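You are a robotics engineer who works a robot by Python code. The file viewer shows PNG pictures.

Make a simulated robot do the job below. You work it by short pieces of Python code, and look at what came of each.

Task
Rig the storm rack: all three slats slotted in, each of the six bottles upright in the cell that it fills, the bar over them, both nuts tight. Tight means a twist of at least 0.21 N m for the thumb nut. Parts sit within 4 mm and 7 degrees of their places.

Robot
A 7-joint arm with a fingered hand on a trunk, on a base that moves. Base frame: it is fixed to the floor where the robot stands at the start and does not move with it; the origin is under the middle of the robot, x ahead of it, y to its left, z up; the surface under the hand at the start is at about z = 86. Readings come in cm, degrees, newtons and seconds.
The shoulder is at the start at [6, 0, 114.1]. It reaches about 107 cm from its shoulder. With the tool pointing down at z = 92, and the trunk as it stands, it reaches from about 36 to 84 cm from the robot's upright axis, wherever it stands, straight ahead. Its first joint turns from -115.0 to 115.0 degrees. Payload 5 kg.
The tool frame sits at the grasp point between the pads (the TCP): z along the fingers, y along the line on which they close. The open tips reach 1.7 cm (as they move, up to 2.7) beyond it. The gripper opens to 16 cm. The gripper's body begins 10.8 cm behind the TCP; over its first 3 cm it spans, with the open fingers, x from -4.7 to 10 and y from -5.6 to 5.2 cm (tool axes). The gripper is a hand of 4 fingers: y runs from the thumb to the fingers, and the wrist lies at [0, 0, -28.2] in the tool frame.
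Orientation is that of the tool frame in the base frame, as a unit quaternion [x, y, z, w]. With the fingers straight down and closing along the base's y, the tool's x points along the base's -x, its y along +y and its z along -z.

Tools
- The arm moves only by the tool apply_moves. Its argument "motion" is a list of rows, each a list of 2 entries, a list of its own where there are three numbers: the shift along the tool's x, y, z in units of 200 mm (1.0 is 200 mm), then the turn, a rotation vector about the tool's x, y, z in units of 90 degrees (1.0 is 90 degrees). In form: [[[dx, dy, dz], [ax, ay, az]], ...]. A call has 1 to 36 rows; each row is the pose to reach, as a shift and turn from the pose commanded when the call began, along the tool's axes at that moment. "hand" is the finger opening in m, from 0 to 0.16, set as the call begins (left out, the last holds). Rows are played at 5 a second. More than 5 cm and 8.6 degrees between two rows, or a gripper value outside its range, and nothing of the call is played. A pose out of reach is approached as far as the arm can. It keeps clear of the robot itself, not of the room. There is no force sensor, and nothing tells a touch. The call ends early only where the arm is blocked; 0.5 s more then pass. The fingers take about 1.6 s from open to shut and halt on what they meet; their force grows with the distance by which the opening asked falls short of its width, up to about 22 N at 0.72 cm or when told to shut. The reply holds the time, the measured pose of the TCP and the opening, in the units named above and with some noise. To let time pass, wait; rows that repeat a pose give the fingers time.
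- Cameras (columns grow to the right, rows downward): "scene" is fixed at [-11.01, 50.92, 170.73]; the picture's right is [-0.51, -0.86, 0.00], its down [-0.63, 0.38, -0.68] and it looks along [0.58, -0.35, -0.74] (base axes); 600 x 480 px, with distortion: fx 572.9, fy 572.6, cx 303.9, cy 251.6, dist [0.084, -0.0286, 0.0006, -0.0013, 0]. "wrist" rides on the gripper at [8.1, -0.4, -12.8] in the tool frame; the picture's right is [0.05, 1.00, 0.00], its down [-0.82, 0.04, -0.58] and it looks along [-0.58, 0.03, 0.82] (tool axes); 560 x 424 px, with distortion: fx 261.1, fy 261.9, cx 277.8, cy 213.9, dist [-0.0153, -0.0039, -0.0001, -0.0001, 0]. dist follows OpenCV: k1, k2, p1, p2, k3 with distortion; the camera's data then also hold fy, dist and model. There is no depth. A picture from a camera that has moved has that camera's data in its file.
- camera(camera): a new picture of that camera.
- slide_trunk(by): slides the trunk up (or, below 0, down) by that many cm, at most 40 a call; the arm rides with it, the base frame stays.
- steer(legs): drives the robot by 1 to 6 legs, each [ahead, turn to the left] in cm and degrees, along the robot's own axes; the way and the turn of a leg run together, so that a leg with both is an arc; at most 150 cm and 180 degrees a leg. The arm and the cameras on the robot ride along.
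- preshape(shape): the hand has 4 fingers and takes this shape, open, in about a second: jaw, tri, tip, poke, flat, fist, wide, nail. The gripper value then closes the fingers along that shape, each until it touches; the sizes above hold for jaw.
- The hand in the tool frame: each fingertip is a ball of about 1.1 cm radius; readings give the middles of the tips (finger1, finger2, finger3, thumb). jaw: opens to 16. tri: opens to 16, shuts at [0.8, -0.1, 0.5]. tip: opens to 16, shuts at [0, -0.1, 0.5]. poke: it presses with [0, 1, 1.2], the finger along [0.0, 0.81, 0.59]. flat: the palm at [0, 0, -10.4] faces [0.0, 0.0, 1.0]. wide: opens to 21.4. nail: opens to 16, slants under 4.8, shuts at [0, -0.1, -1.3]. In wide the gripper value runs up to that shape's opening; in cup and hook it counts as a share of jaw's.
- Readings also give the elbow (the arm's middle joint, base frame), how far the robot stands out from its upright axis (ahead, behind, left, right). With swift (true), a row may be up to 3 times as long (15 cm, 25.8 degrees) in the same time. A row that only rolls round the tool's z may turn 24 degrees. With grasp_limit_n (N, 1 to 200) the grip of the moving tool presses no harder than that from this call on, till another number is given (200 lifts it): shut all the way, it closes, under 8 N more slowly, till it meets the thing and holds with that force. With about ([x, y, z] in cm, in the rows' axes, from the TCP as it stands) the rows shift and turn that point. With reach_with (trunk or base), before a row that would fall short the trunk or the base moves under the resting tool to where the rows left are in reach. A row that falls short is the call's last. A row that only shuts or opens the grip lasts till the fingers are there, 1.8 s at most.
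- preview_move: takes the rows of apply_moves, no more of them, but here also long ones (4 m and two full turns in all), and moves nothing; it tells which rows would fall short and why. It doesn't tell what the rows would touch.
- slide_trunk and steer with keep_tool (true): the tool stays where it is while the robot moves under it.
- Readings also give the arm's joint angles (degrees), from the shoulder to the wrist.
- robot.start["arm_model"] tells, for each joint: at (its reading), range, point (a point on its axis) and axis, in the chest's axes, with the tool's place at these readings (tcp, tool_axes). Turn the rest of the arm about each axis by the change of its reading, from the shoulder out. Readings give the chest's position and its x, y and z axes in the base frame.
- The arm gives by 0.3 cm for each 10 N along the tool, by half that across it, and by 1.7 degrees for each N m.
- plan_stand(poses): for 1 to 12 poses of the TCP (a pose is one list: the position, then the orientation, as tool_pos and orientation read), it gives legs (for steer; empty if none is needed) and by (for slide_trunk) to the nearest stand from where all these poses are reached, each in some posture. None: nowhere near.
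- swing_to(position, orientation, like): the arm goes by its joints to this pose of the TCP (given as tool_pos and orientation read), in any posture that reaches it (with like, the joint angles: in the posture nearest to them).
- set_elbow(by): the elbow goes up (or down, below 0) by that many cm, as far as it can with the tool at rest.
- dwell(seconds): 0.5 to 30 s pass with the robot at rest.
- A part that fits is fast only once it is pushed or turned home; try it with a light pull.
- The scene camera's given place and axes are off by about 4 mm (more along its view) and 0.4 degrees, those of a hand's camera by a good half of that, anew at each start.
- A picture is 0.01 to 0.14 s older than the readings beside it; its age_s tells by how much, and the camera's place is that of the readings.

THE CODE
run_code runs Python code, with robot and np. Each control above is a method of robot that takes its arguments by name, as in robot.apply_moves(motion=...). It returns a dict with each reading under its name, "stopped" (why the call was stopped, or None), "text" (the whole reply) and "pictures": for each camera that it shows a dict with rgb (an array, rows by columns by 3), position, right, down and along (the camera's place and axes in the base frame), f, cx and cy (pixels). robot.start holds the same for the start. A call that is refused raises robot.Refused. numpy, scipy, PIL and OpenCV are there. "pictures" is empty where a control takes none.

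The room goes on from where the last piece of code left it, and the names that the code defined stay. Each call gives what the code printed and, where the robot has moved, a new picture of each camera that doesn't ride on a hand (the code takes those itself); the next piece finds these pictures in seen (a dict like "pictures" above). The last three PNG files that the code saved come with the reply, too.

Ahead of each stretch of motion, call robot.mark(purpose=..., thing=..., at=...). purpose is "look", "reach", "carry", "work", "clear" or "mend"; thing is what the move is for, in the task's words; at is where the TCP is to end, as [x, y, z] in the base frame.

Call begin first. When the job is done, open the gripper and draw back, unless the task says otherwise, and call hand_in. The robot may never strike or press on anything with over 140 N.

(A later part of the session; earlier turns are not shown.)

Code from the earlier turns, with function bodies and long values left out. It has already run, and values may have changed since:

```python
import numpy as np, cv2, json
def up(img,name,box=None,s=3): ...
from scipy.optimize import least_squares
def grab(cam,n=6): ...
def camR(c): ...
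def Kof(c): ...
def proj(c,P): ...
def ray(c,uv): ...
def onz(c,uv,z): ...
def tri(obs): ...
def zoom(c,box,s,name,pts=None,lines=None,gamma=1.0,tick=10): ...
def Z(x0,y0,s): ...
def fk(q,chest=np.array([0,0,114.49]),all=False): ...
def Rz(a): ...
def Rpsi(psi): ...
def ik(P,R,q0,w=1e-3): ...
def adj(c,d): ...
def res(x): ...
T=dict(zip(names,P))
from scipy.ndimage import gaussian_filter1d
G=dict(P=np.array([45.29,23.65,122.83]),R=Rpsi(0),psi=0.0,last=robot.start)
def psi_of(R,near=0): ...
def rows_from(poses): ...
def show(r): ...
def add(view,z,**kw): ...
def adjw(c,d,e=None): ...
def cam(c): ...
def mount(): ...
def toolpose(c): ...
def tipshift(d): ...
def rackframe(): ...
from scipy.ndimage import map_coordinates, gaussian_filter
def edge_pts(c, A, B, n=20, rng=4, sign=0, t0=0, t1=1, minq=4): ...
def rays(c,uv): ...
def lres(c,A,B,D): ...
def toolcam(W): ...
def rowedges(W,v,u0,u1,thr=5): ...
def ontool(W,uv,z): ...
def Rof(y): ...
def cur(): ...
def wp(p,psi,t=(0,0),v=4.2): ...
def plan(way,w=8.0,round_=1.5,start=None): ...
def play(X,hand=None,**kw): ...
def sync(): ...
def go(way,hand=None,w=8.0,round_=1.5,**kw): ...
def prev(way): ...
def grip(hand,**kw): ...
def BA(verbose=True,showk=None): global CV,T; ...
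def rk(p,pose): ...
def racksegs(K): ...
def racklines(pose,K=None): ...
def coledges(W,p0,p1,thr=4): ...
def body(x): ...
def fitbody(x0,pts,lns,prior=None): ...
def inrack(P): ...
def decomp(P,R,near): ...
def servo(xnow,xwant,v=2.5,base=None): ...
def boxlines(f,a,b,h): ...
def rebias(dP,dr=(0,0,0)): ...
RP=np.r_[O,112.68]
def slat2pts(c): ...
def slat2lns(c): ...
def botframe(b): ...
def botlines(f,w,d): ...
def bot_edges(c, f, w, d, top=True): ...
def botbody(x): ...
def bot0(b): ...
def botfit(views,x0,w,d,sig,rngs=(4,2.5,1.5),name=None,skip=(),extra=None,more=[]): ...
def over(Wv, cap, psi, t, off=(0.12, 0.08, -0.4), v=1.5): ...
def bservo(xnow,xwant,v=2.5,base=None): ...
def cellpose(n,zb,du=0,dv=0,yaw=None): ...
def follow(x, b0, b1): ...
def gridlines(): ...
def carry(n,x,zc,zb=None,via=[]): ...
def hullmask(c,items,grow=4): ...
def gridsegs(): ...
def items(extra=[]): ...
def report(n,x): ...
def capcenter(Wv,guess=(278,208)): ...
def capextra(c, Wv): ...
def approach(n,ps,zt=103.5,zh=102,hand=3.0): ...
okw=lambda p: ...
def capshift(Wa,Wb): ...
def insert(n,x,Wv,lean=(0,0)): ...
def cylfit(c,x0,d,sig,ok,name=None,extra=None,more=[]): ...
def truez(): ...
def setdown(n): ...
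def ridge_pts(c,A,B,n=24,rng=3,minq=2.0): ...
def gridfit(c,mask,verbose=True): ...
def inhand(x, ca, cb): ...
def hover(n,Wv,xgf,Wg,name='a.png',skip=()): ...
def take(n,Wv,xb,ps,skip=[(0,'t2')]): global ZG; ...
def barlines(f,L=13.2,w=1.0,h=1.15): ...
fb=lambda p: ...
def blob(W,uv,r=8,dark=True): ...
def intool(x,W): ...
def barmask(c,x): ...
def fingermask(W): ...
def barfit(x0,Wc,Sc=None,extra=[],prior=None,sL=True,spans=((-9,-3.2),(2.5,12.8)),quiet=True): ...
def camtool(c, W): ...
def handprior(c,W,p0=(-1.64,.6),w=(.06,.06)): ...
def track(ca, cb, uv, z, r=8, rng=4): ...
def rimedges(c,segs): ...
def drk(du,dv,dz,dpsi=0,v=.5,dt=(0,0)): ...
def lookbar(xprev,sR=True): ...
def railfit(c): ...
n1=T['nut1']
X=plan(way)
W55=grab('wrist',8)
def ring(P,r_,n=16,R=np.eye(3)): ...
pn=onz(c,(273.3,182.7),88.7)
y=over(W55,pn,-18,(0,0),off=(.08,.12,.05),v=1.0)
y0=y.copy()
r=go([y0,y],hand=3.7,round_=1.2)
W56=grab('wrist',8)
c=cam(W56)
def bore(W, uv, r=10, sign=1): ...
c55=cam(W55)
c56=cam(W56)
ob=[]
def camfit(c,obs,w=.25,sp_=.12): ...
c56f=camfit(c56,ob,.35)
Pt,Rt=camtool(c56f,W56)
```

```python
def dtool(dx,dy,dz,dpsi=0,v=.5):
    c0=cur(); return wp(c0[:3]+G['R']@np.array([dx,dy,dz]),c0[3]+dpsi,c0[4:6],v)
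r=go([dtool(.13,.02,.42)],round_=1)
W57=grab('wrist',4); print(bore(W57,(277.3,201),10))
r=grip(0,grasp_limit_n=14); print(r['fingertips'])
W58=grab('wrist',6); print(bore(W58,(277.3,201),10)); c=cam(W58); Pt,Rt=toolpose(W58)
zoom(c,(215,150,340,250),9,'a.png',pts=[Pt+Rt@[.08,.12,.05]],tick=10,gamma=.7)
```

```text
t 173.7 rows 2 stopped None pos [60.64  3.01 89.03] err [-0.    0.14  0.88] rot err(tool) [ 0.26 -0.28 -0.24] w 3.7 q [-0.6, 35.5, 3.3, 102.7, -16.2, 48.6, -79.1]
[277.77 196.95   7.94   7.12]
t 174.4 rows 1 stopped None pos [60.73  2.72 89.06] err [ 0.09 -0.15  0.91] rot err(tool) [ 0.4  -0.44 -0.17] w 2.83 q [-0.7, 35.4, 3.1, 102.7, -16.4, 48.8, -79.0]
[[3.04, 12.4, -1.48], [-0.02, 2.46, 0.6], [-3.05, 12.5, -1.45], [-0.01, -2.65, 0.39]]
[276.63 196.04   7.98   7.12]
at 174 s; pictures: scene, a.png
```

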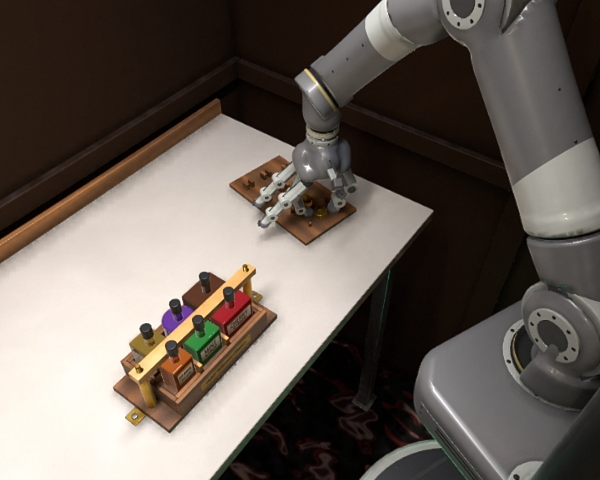

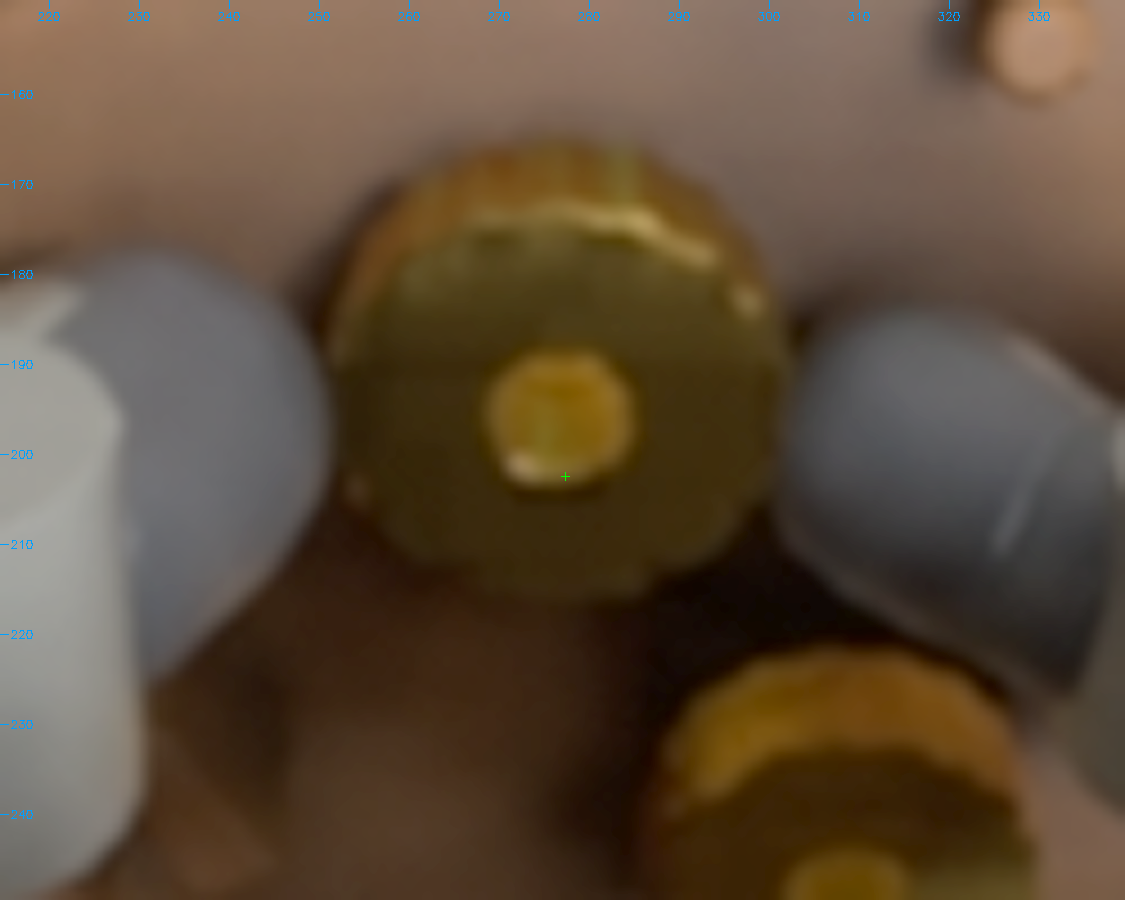

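```python
print(r['text'])
S58=grab('scene',10); s=cam(S58)
Pt,Rt=toolpose(W58); tips=[Pt+Rt@(np.array(f)+[.08,.16,0]) for f in r['fingertips']]; print(np.array(tips))
zoom(s,(245,150,370,250),9,'a.png',pts=tips,tick=10)
zoom(cam(W58),(0,0,560,424),2,'b.png',pts=[T['trayA'],T['trayB'],T['peg1'],T['peg2']],tick=50,gamma=.7)
zoom(cam(W55),(0,0,560,424),2,'c.png',pts=[T['trayA'],T['trayB'],T['peg1'],T['peg2']]+[np.r_[t[:2],86.9] for t in tips],tick=50,gamma=.7)
```

```text
time: 174.4
tool_pos: [60.71, 2.73, 89.06]
orientation: [0.154, 0.988, -0.005, 0.001]
width: 2.83
shape: tip
fingertips: [[3.04, 12.4, -1.48], [-0.02, 2.46, 0.6], [-3.05, 12.5, -1.45], [-0.01, -2.65, 0.39]]
joint angles: [-0.7, 35.4, 3.1, 102.7, -16.4, 48.8, -79.0]
elbow: [31.72, 0.45, 143.42]
joints allow a turn about the tool's z of: [340.0, -120.0]
trunk travel left (down, up): [-75.0, 24.0]
robot x, y, heading: [-0.02, -0.11, 0.0]
stands out: [68.9, 30.2, 34.5, 34.5]
chest position: [-0.21, -0.0, 114.47]
chest axes: [[1.0, -0.0002, 0.0012], [0.0002, 1.0, 0.0002], [-0.0012, -0.0002, 1.0]]
[[61.6  15.65 90.43]
 [61.48  5.23 88.44]
 [67.42 13.88 90.44]
 [59.9   0.37 88.69]]
at 174 s; pictures: a.png, b.png, c.png
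```

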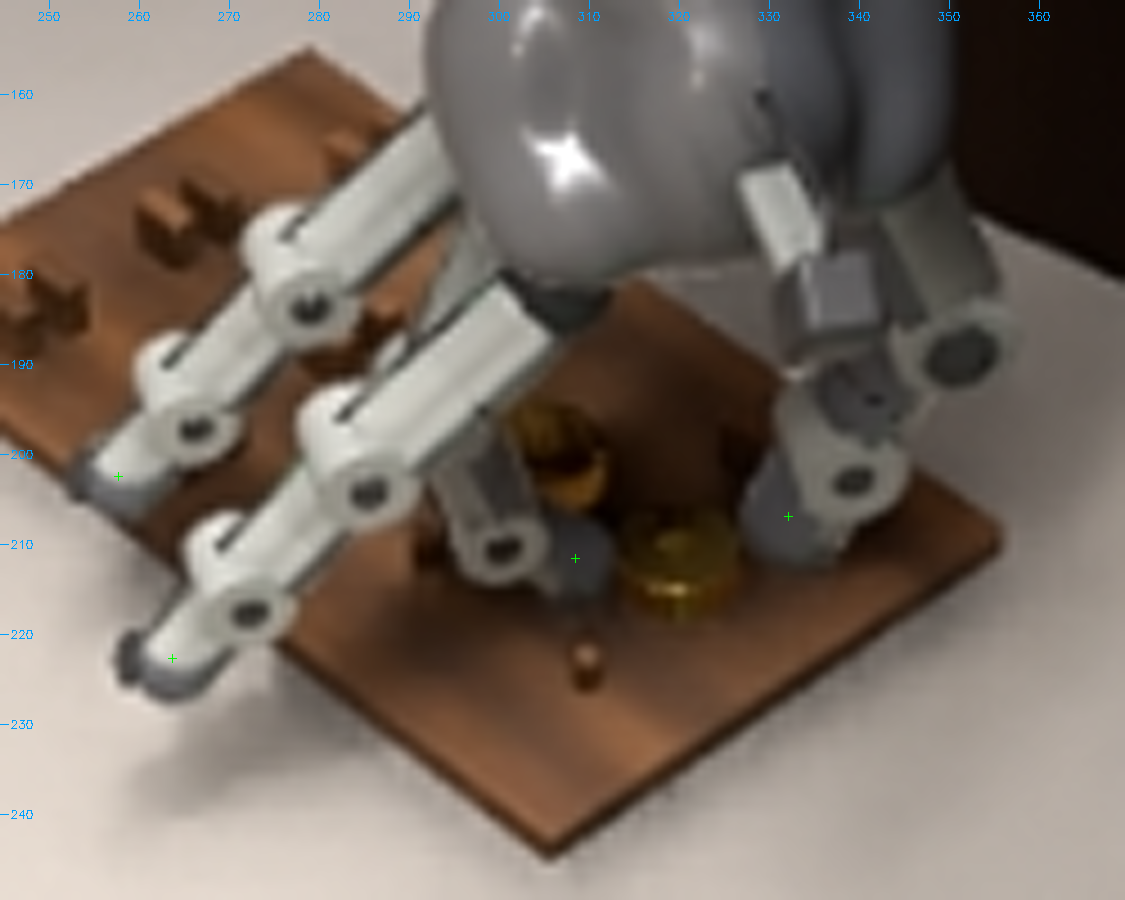

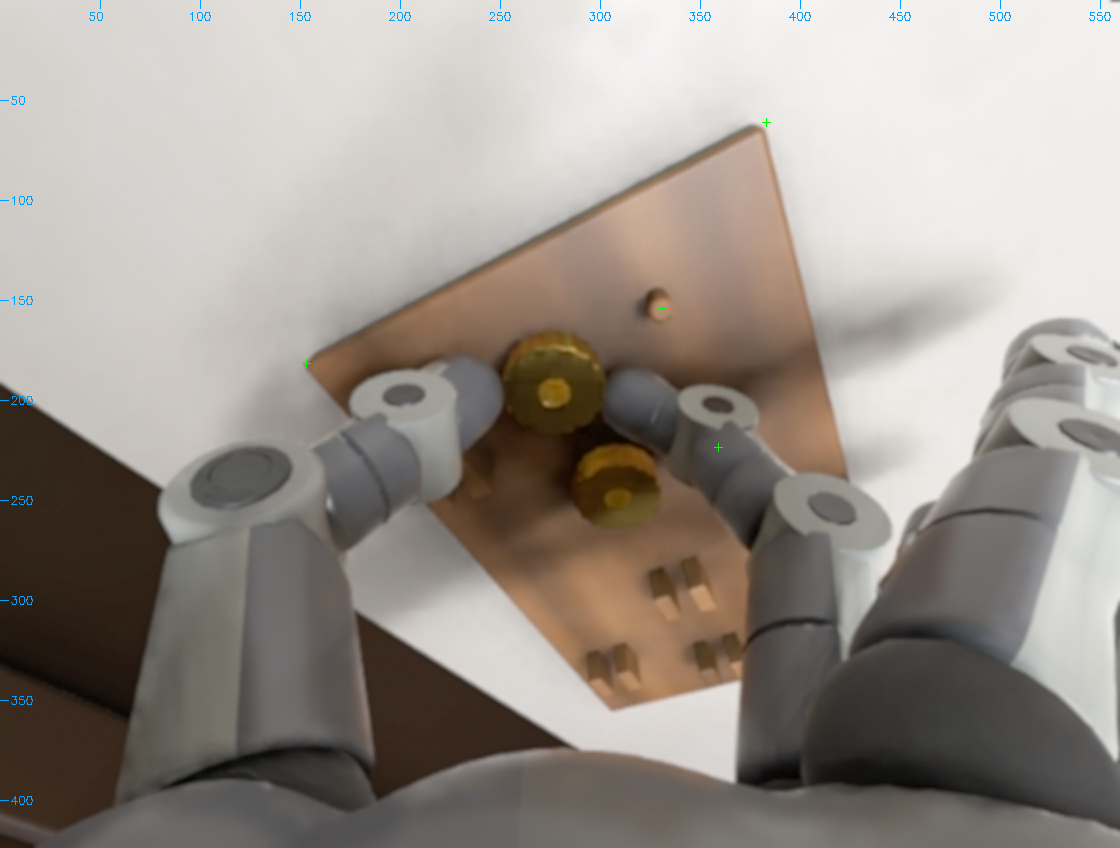

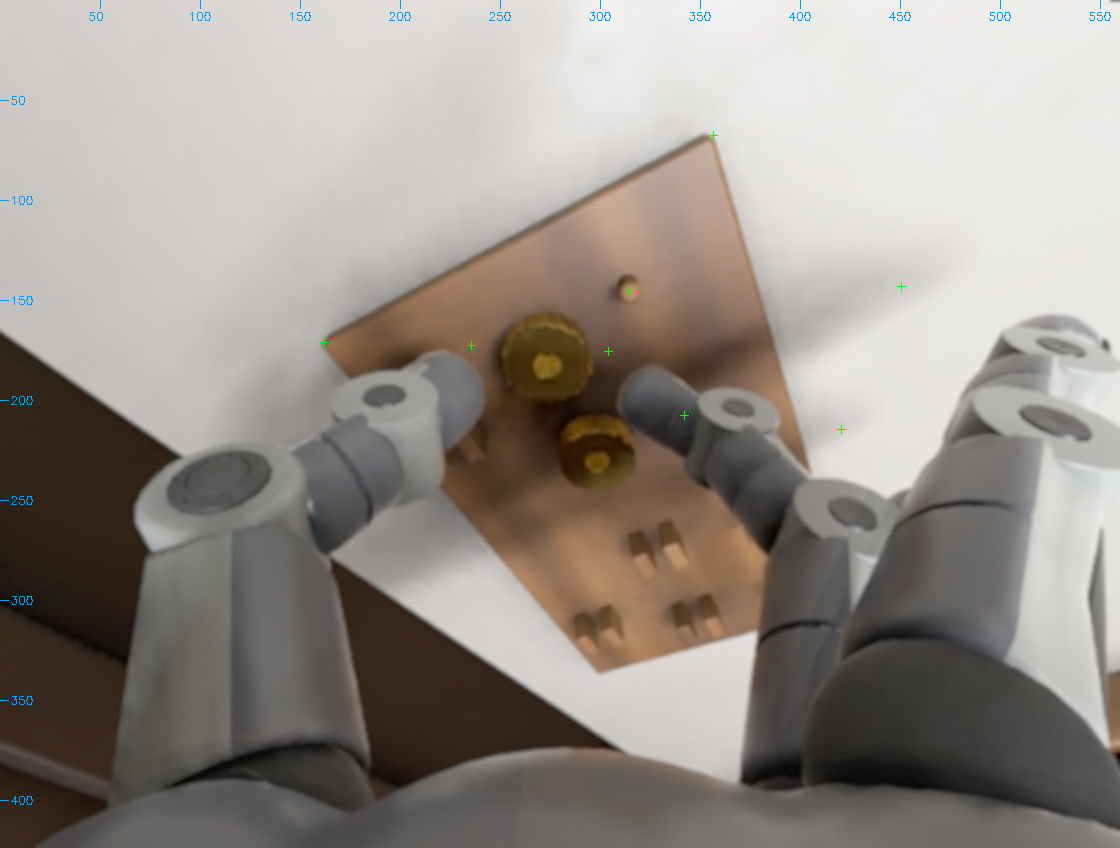

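```python
sR=T['studR']; c0=cur()
robot.mark(purpose='carry',thing='first thumb nut',at=[float(sR[0]),float(sR[1]),100.3])
p0=np.r_[c0[:2]+[-.08,.04]]
r=go([wp(np.r_[p0,89.3],-18,(0,0),.7),wp(np.r_[p0,90.8],-18,(0,0),.9)],round_=1)
W59=grab('wrist',6); print(bore(W59,(277.3,197),10),r['fingertips'])
zoom(cam(W59),(215,140,340,250),9,'a.png',tick=10,gamma=.7)
S59=grab('scene',10); zoom(cam(S59),(290,180,350,230),18,'b.png',tick=10,gamma=.8)
```

```text
t 175.9 rows 5 stopped None pos [60.6   2.97 90.87] err [0.04 0.06 0.07] rot err(tool) [ 0.09 -0.08 -0.24] w 2.33 q [-0.2, 33.2, 3.7, 103.0, -16.5, 51.0, -80.2]
[276.2  194.95   7.83   7.46] [[3.07, 9.95, 0.2], [0.01, 2.23, 0.59], [-3.05, 10.14, 0.12], [0.04, -2.35, 0.38]]
at 176 s; pictures: scene, a.png, b.png
```

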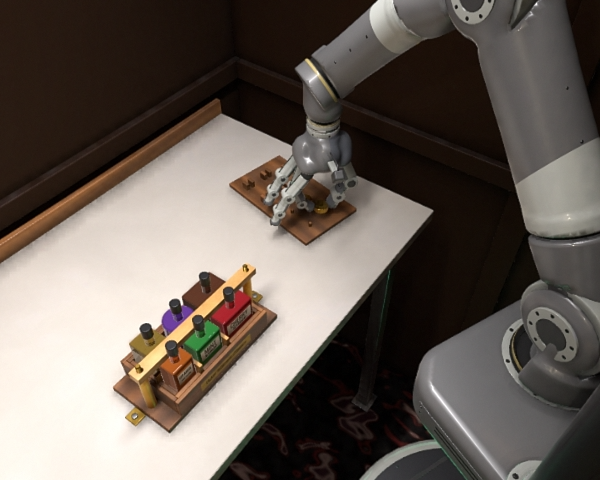

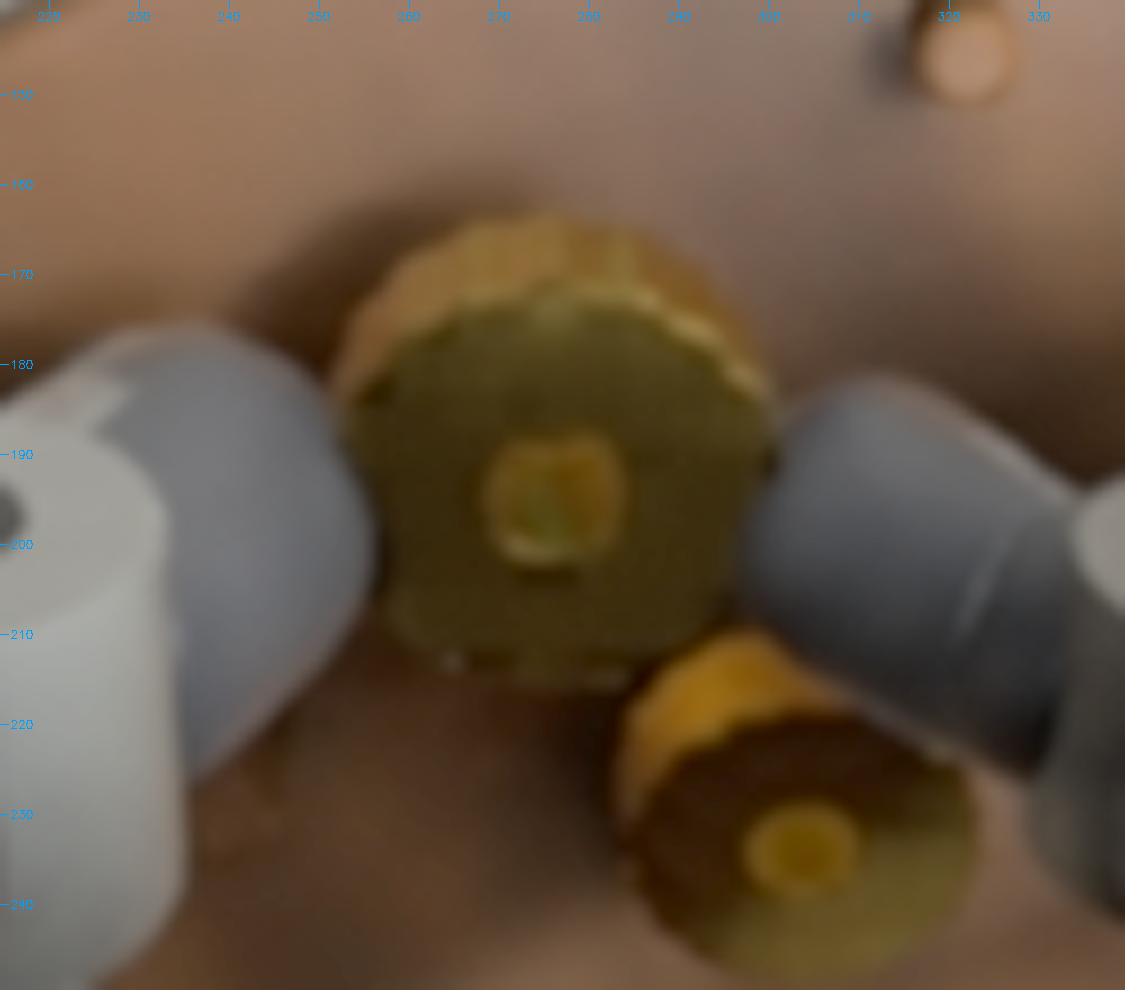

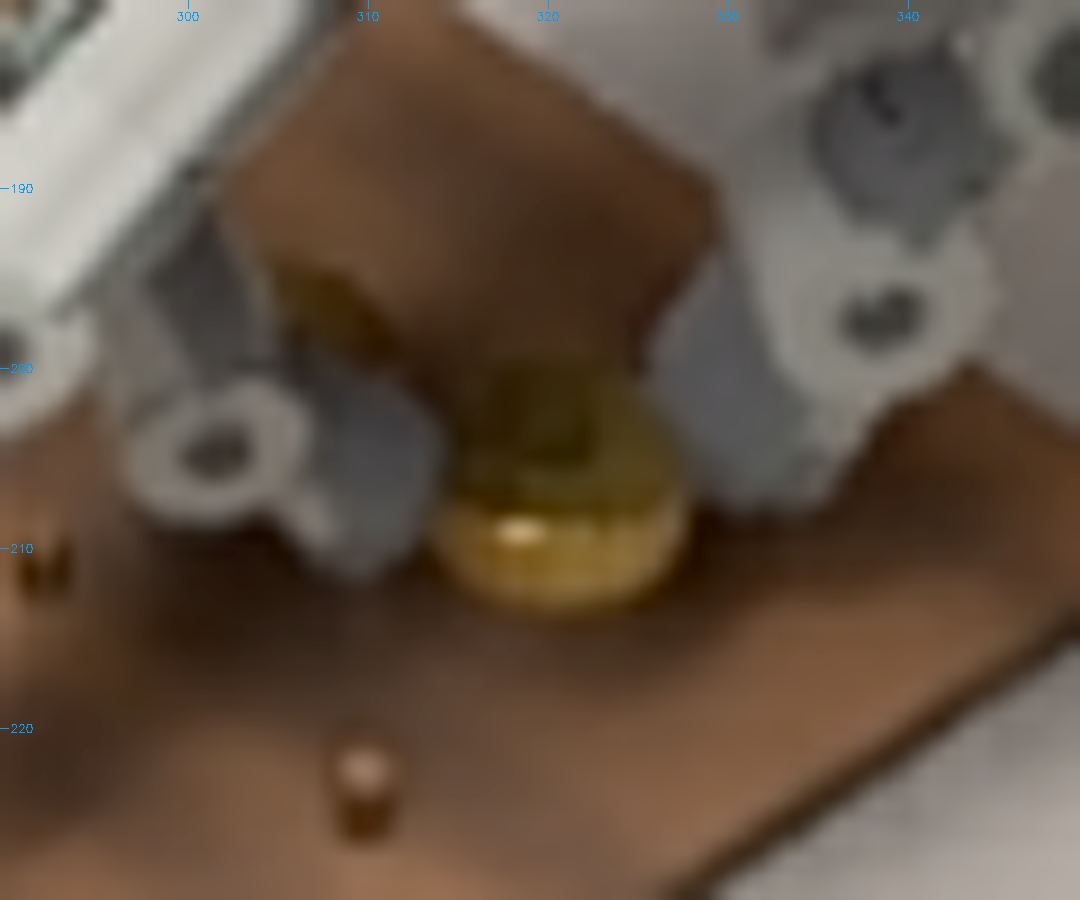

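```python
tc=toolcam(W59); d=rays(tc,np.array([[276.2,194.95]]))[0]; nt=tc['position']+d*(.55-tc['position'][2])/d[2]; print('nut top in tool',nt)
R18=Rof(np.r_[0,0,0,-18,0,0]); ph=np.r_[sR[:2],102.25]-R18@(nt-[.08,.16,0])
way=[wp((60.0,4.0,96),-18,(0,0),2.6),wp((55,12.5,102.6),-18,(0,0),3.0),wp(ph+[1,-1.8,.5],-18,(0,0),3.0),wp(ph,-18,(0,0),1.6)]
r=go(way,round_=2); print(r['fingertips'])
W60=grab('wrist',8); S60=grab('scene',10); c=cam(W60); print(bore(W60,(276,195),10))
xs=np.array([-.1,1.08,6.07,.08,0,0])
zoom(c,(190,100,370,280),6,'a.png',pts=[sR],lines=barlines(body(xs)[0]),tick=10,gamma=.8)
zoom(cam(S60),(210,215,285,295),12,'b.png',pts=[sR],tick=10,gamma=.8)
```

```text
nut top in tool [0.28 0.04 0.55]
t 179.3 rows 15 stopped None pos [ 47.21  26.97 102.86] err [-0.13  0.18  0.06] rot err(tool) [ 0.08 -0.12 -0.27] w 2.3 q [-22.4, 16.9, 12.5, 108.6, -22.1, 64.3, -52.7]
[[2.98, 9.56, 0.43], [0.01, 2.23, 0.59], [-3.0, 9.43, 0.37], [0.04, -2.35, 0.38]]
[276.52 194.04   7.16   7.45]
at 179 s; pictures: scene, a.png, b.png
```

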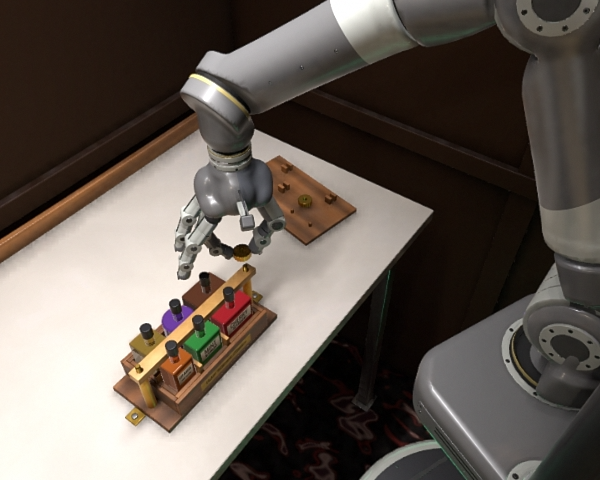

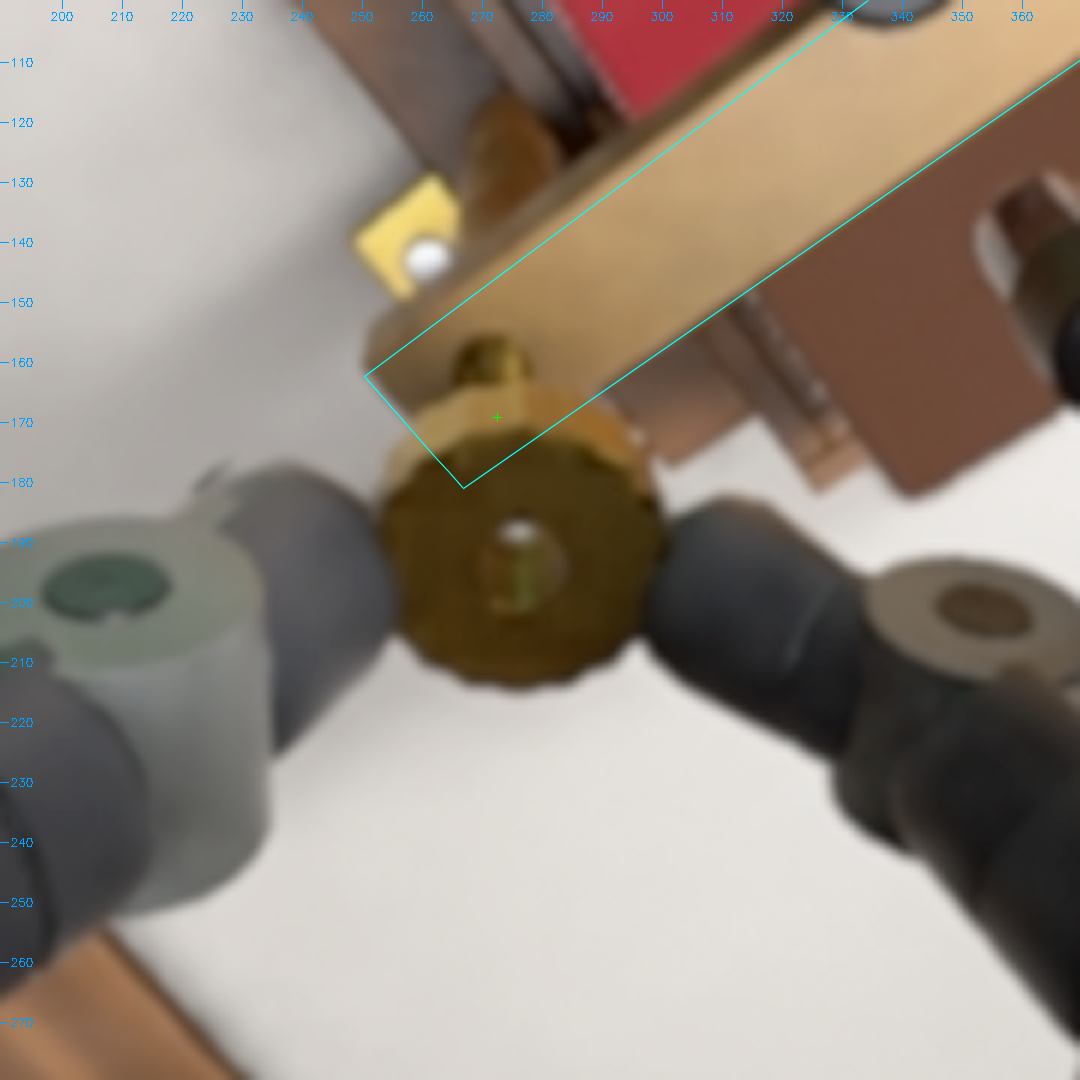

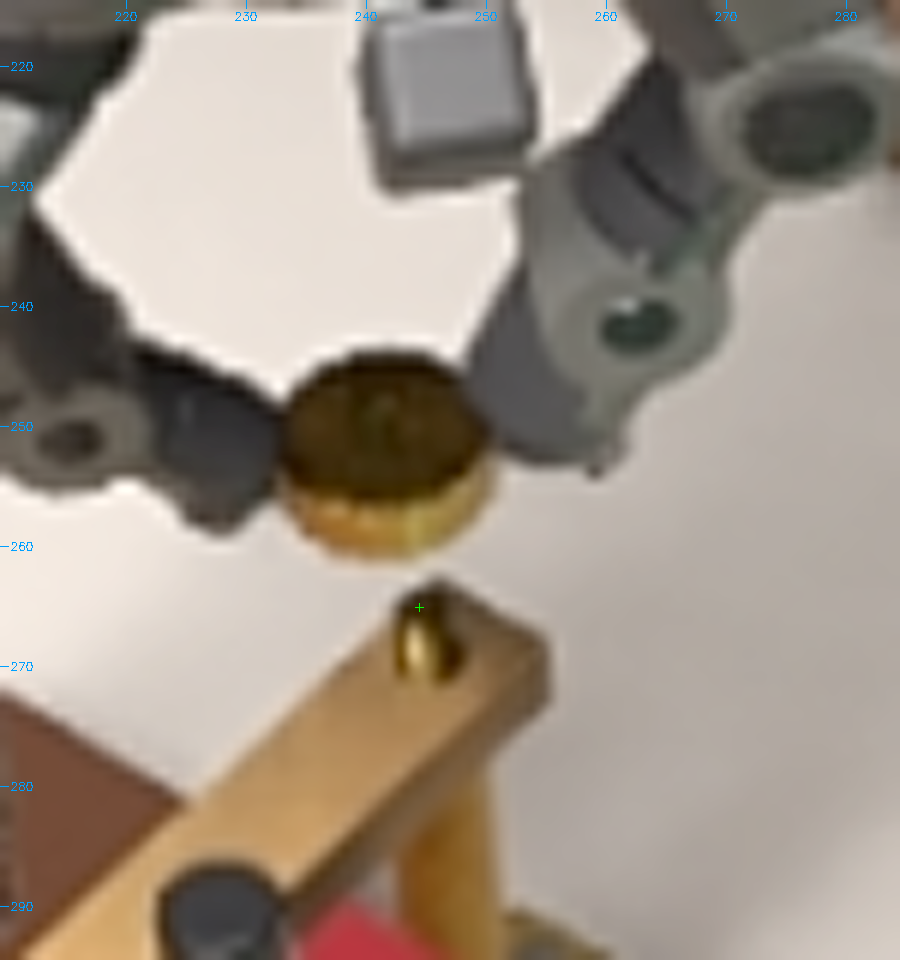

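```python
s=cam(S60)
zoom(s,(285,185,340,230),18,'a.png',pts=[T['nut1'],T['nut2']],tick=5)
zoom(c,(245,150,310,220),15,'b.png',tick=5,gamma=.6)
zoom(s,(228,238,260,276),26,'c.png',tick=5,gamma=.7)
```

```text
at 179 s; pictures: a.png, b.png, c.png
```

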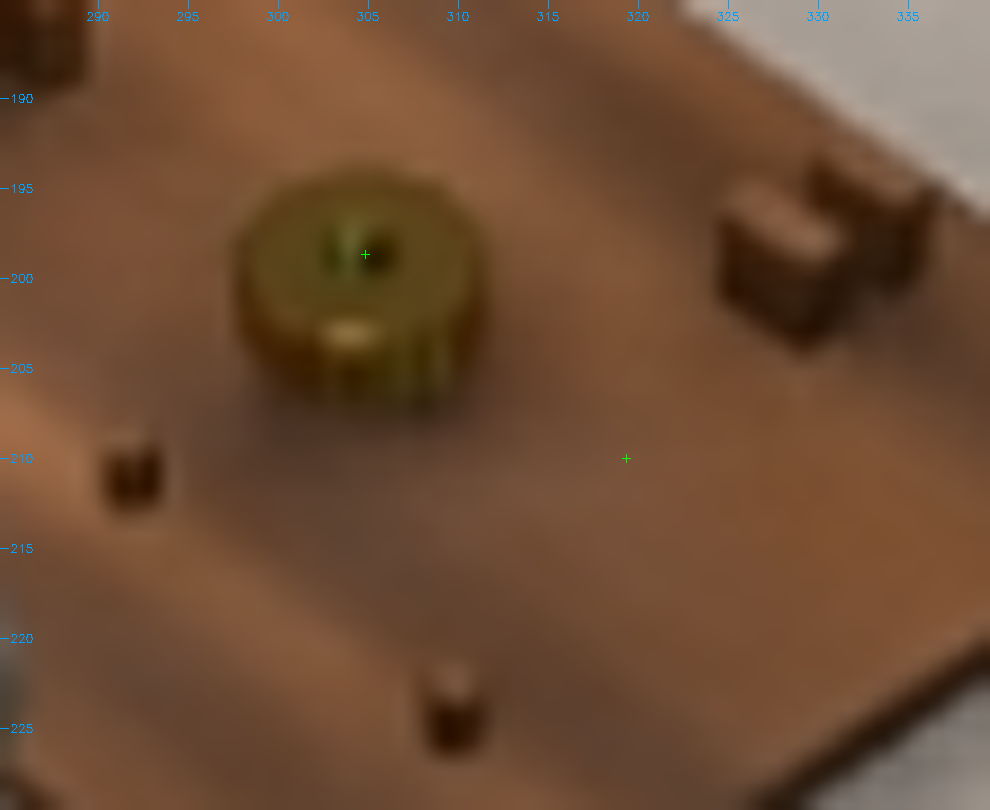

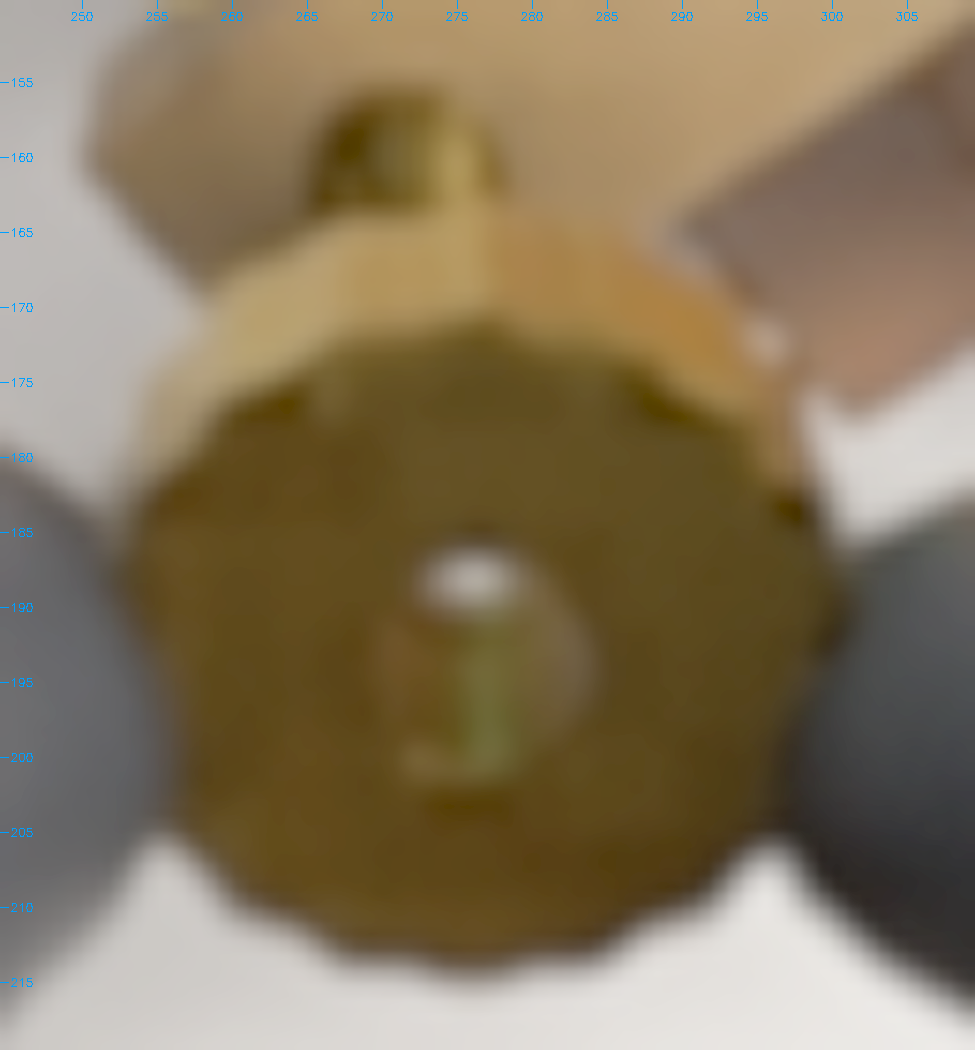

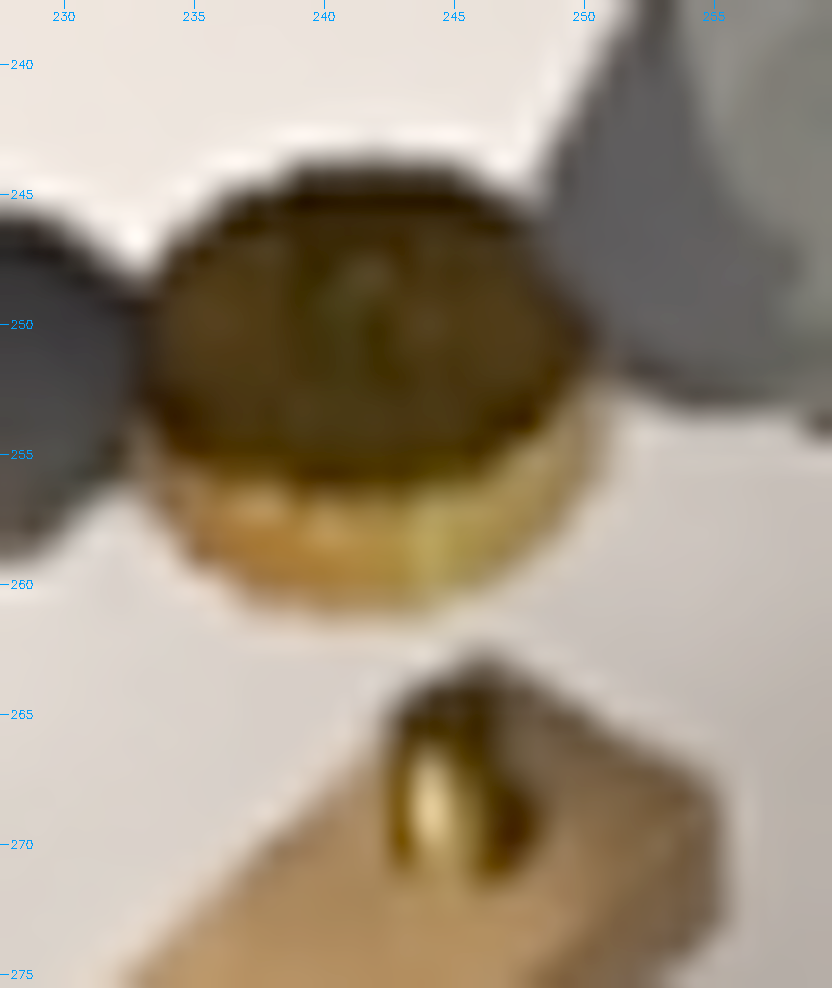

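```python
def arc_pts(c,P,r_,R,a0,a1,n=24,rng=3,minq=3):
    out=[]
    for a in np.radians(np.linspace(a0,a1,n)):
        e=R@np.array([np.cos(a),np.sin(a),0]); t=R@np.array([-np.sin(a),np.cos(a),0]); Q=P+r_*e
        uv=edge_pts(c,Q,Q+.1*t,1,rng,0,minq=minq)
        if len(uv): out.append(uv[0])
    return np.array(out).reshape(-1,2)
def nutfit(W,p0,zfix=None,arcs=((-55,55),(125,235)),r0=1.5,show=None):
    tc=toolcam(W); p=np.array(p0,float); x=np.r_[p,r0]
    for rng in(3,2):
        uv=np.concatenate([arc_pts(tc,x[:3],x[3],np.eye(3),a,b,24,rng) for a,b in arcs]); D=rays(tc,uv)
        def res(x):
            Q=tc['position']+D*((x[2]-tc['position'][2])/D[:,2])[:,None]
            return np.r_[(np.hypot(*(Q[:,:2]-x[:2]).T)-x[3])/.03,(x[2]-zfix)/.001 if zfix is not None else (x[3]-r0)/.001]
        s_=least_squares(res,x,loss='soft_l1'); x=s_.x
    if show: zoom(tc,(240,150,315,235),12,show,pts=[x[:3]],lines=ring(x[:3],x[3],24),gamma=.7,tick=5)
    return x,(s_.fun[:-1].std()*.03).round(3),len(uv)
print('W55',nutfit(W55,(-.29,-.14,3.08),3.08))
for nm,W in(('56',W56),('58',W58),('59',W59),('60',W60)):
    print(nm,nutfit(W,(.22,.1,.5),.5),nutfit(W,(.22,.1,.5)))
nutfit(W60,(.22,.1,.5),.65,show='a.png')
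c=cam(W60); Pt,Rt=toolpose(W60)
print('stud in tool',Rt.T@(sR-Pt),proj(c,[sR,sR-[0,0,1.22],T['screwR']]))
print(rowedges(W60,160,255,290,3),coledges(W60,(271,148),(271,166),3),bore(W60,(260.8,142.5),4.5))
zoom(c,(225,95,345,195),9,'b.png',pts=[T['screwR']],lines=racklines(RP)+ring(sR-[0,0,1.22],.35)+ring(np.r_[sR[:2],87.05],.78),gamma=.8)
```

```text
W55 (array([-0.27, -0.2 ,  3.08,  1.44]), np.float64(0.054), 40)
56 (array([0.16, 0.11, 0.5 , 1.47]), np.float64(0.028), 33) (array([-0.02,  0.12,  0.79,  1.5 ]), np.float64(0.029), 32)
58 (array([0.2 , 0.03, 0.5 , 1.47]), np.float64(0.031), 35) (array([0.02, 0.04, 0.79, 1.5 ]), np.float64(0.031), 35)
59 (array([0.24, 0.04, 0.5 , 1.52]), np.float64(0.05), 40) (array([0.34, 0.04, 0.34, 1.5 ]), np.float64(0.049), 40)
60 (array([0.37, 0.03, 0.5 , 1.48]), np.float64(0.033), 48) (array([0.26, 0.04, 0.67, 1.5 ]), np.float64(0.033), 48)
stud in tool [ 0.03 -0.24  4.54] [[272.47 169.06]
 [272.77 162.01]
 [260.85 143.75]]
[(np.float64(265.25), -13), (np.float64(270.03), 8), (np.float64(273.36), 14), (np.float64(276.15), -12), (np.float64(278.51), 8)] [([271.0, 155.23], -19), ([271.0, 163.98], 21)] [261.   142.66   2.99   2.52]
at 179 s; pictures: a.png, b.png
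```

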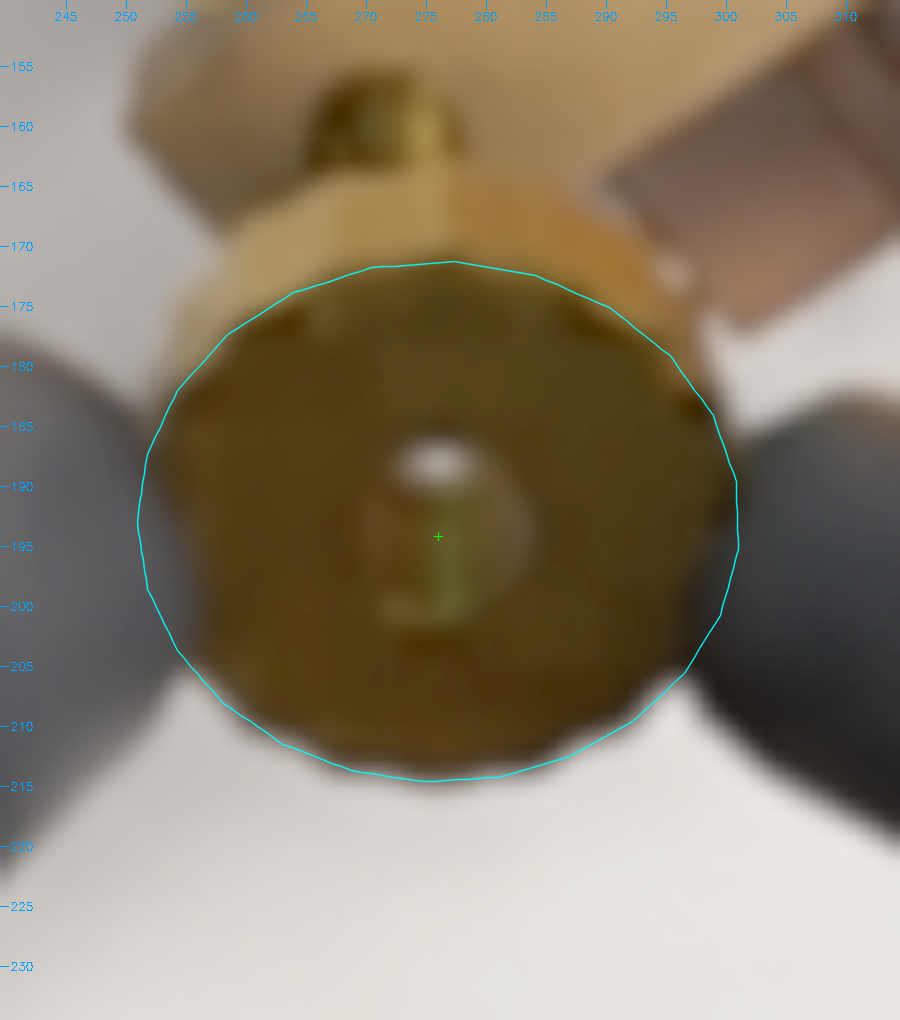

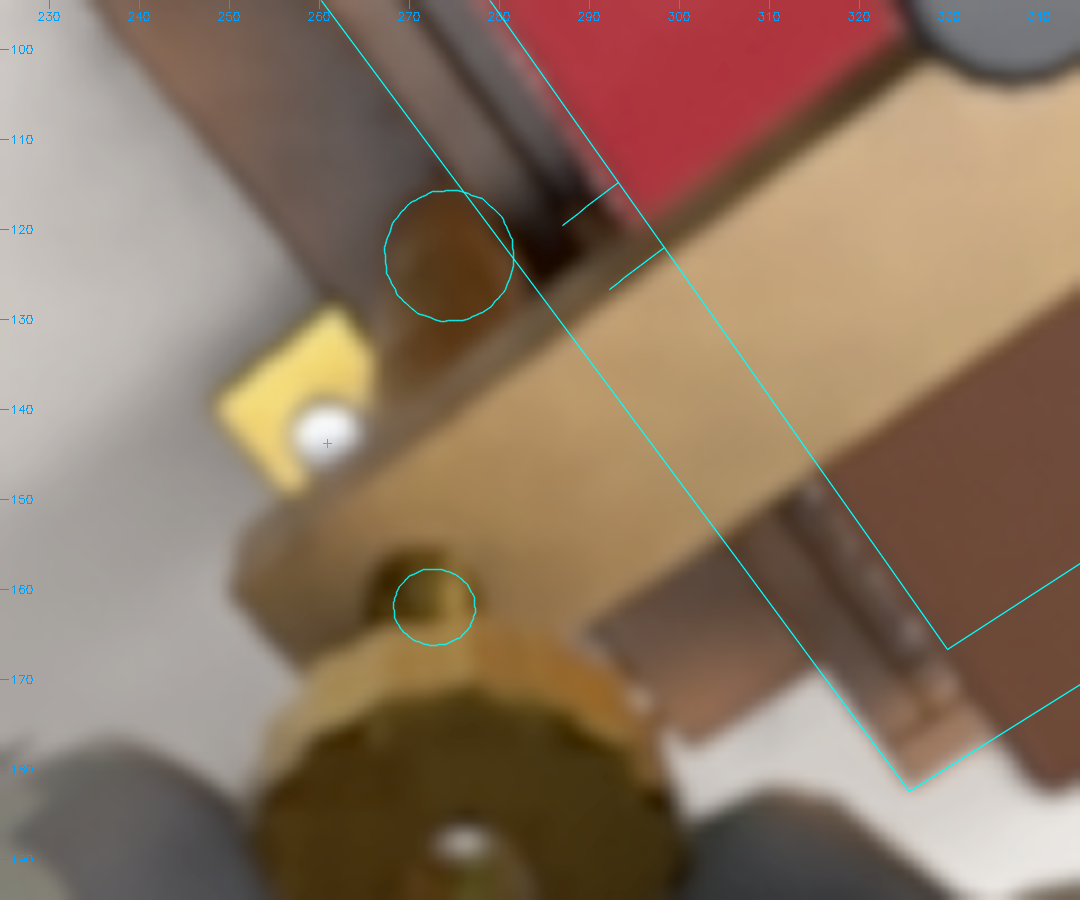

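```python
r=go([dtool(-.13,-.21,1.85,0,.8)],round_=1)
W61=grab('wrist',8); S61=grab('scene',10); c=cam(W61); s=cam(S61); Pt,Rt=toolpose(W61)
print(nutfit(W61,(.3,.04,.6),.62),'stud in tool',Rt.T@(sR-Pt))
print(bore(W61,proj(c,T['screwR'])[0]+[0,-1],4.5),proj(c,T['screwR']))
zoom(c,(225,95,345,225),8,'a.png',pts=[T['screwR']],lines=racklines(RP)+barlines(body(xs)[0]),gamma=.8)
zoom(s,(228,244,260,282),26,'b.png',pts=[np.r_[sR[:2],Pt[2]-.62],sR],tick=5,gamma=.7)
```

```text
t 180.6 rows 4 stopped None pos [ 47.42  26.48 100.79] err [ 0.01 -0.07 -0.16] rot err(tool) [ 0.09 -0.07 -0.15] w 2.3 q [-22.1, 18.3, 12.3, 109.9, -21.5, 61.2, -51.8]
(array([0.29, 0.03, 0.62, 1.49]), np.float64(0.026), 48) stud in tool [0.37 0.16 2.47]
[262.92 146.83   3.3    2.43] [[263.6  147.91]]
at 181 s; pictures: scene, a.png, b.png
```

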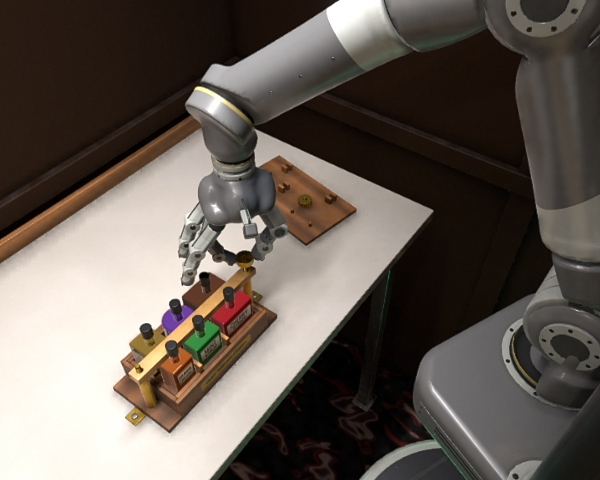

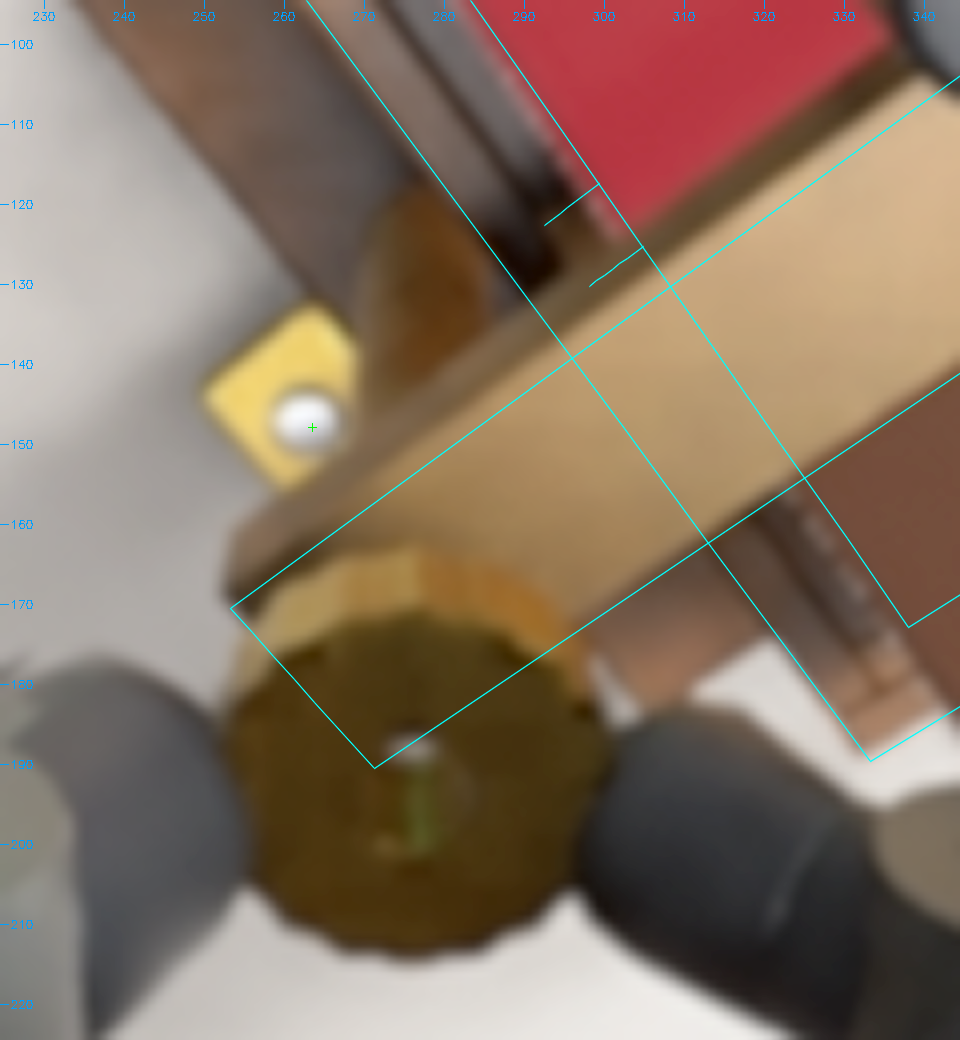

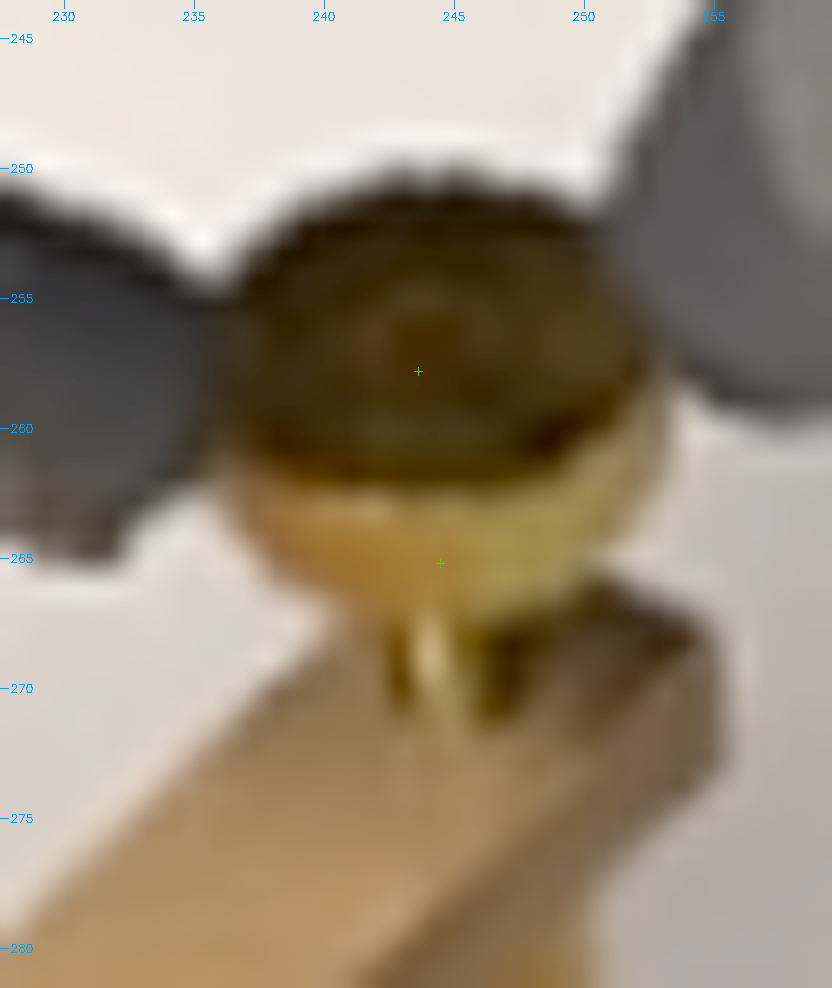

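```python
c60=cam(W60); c61=cam(W61)
zoom(c60,(130,0,480,220),3,'a.png',lines=racklines(RP),gamma=.8,tick=20)
ob=[]
for uv,z,rr in (((260.5,141),86.45,7),((326,178),91.04,5),((342,179),95.5,6),((252,160),97.0,4),((301,173),87.05,4),((297,116),95.5,4)):
    P,q,d,ncc=track(c60,c61,uv,z,rr,3); print(uv,inrack(P),d,round(ncc,3)); ob.append((P,q))
```

```text
(260.5, 141) [-14.54   0.27  -4.59] [-0.34  0.35] 0.977
(326, 178) [-10.34  -5.85   0.  ] [-1.22 -0.3 ] 0.993
(342, 179) [-8.6  -4.37  4.46] [-1.34 -1.59] 0.85
(252, 160) [-13.11   2.09   5.96] [-1.48 -0.59] 0.941
(301, 173) [-13.01  -5.6   -3.99] [ 3.56 -3.22] 0.945
(297, 116) [-8.67  2.3   4.46] [-1.44  0.89] 0.997
at 181 s; pictures: a.png
```

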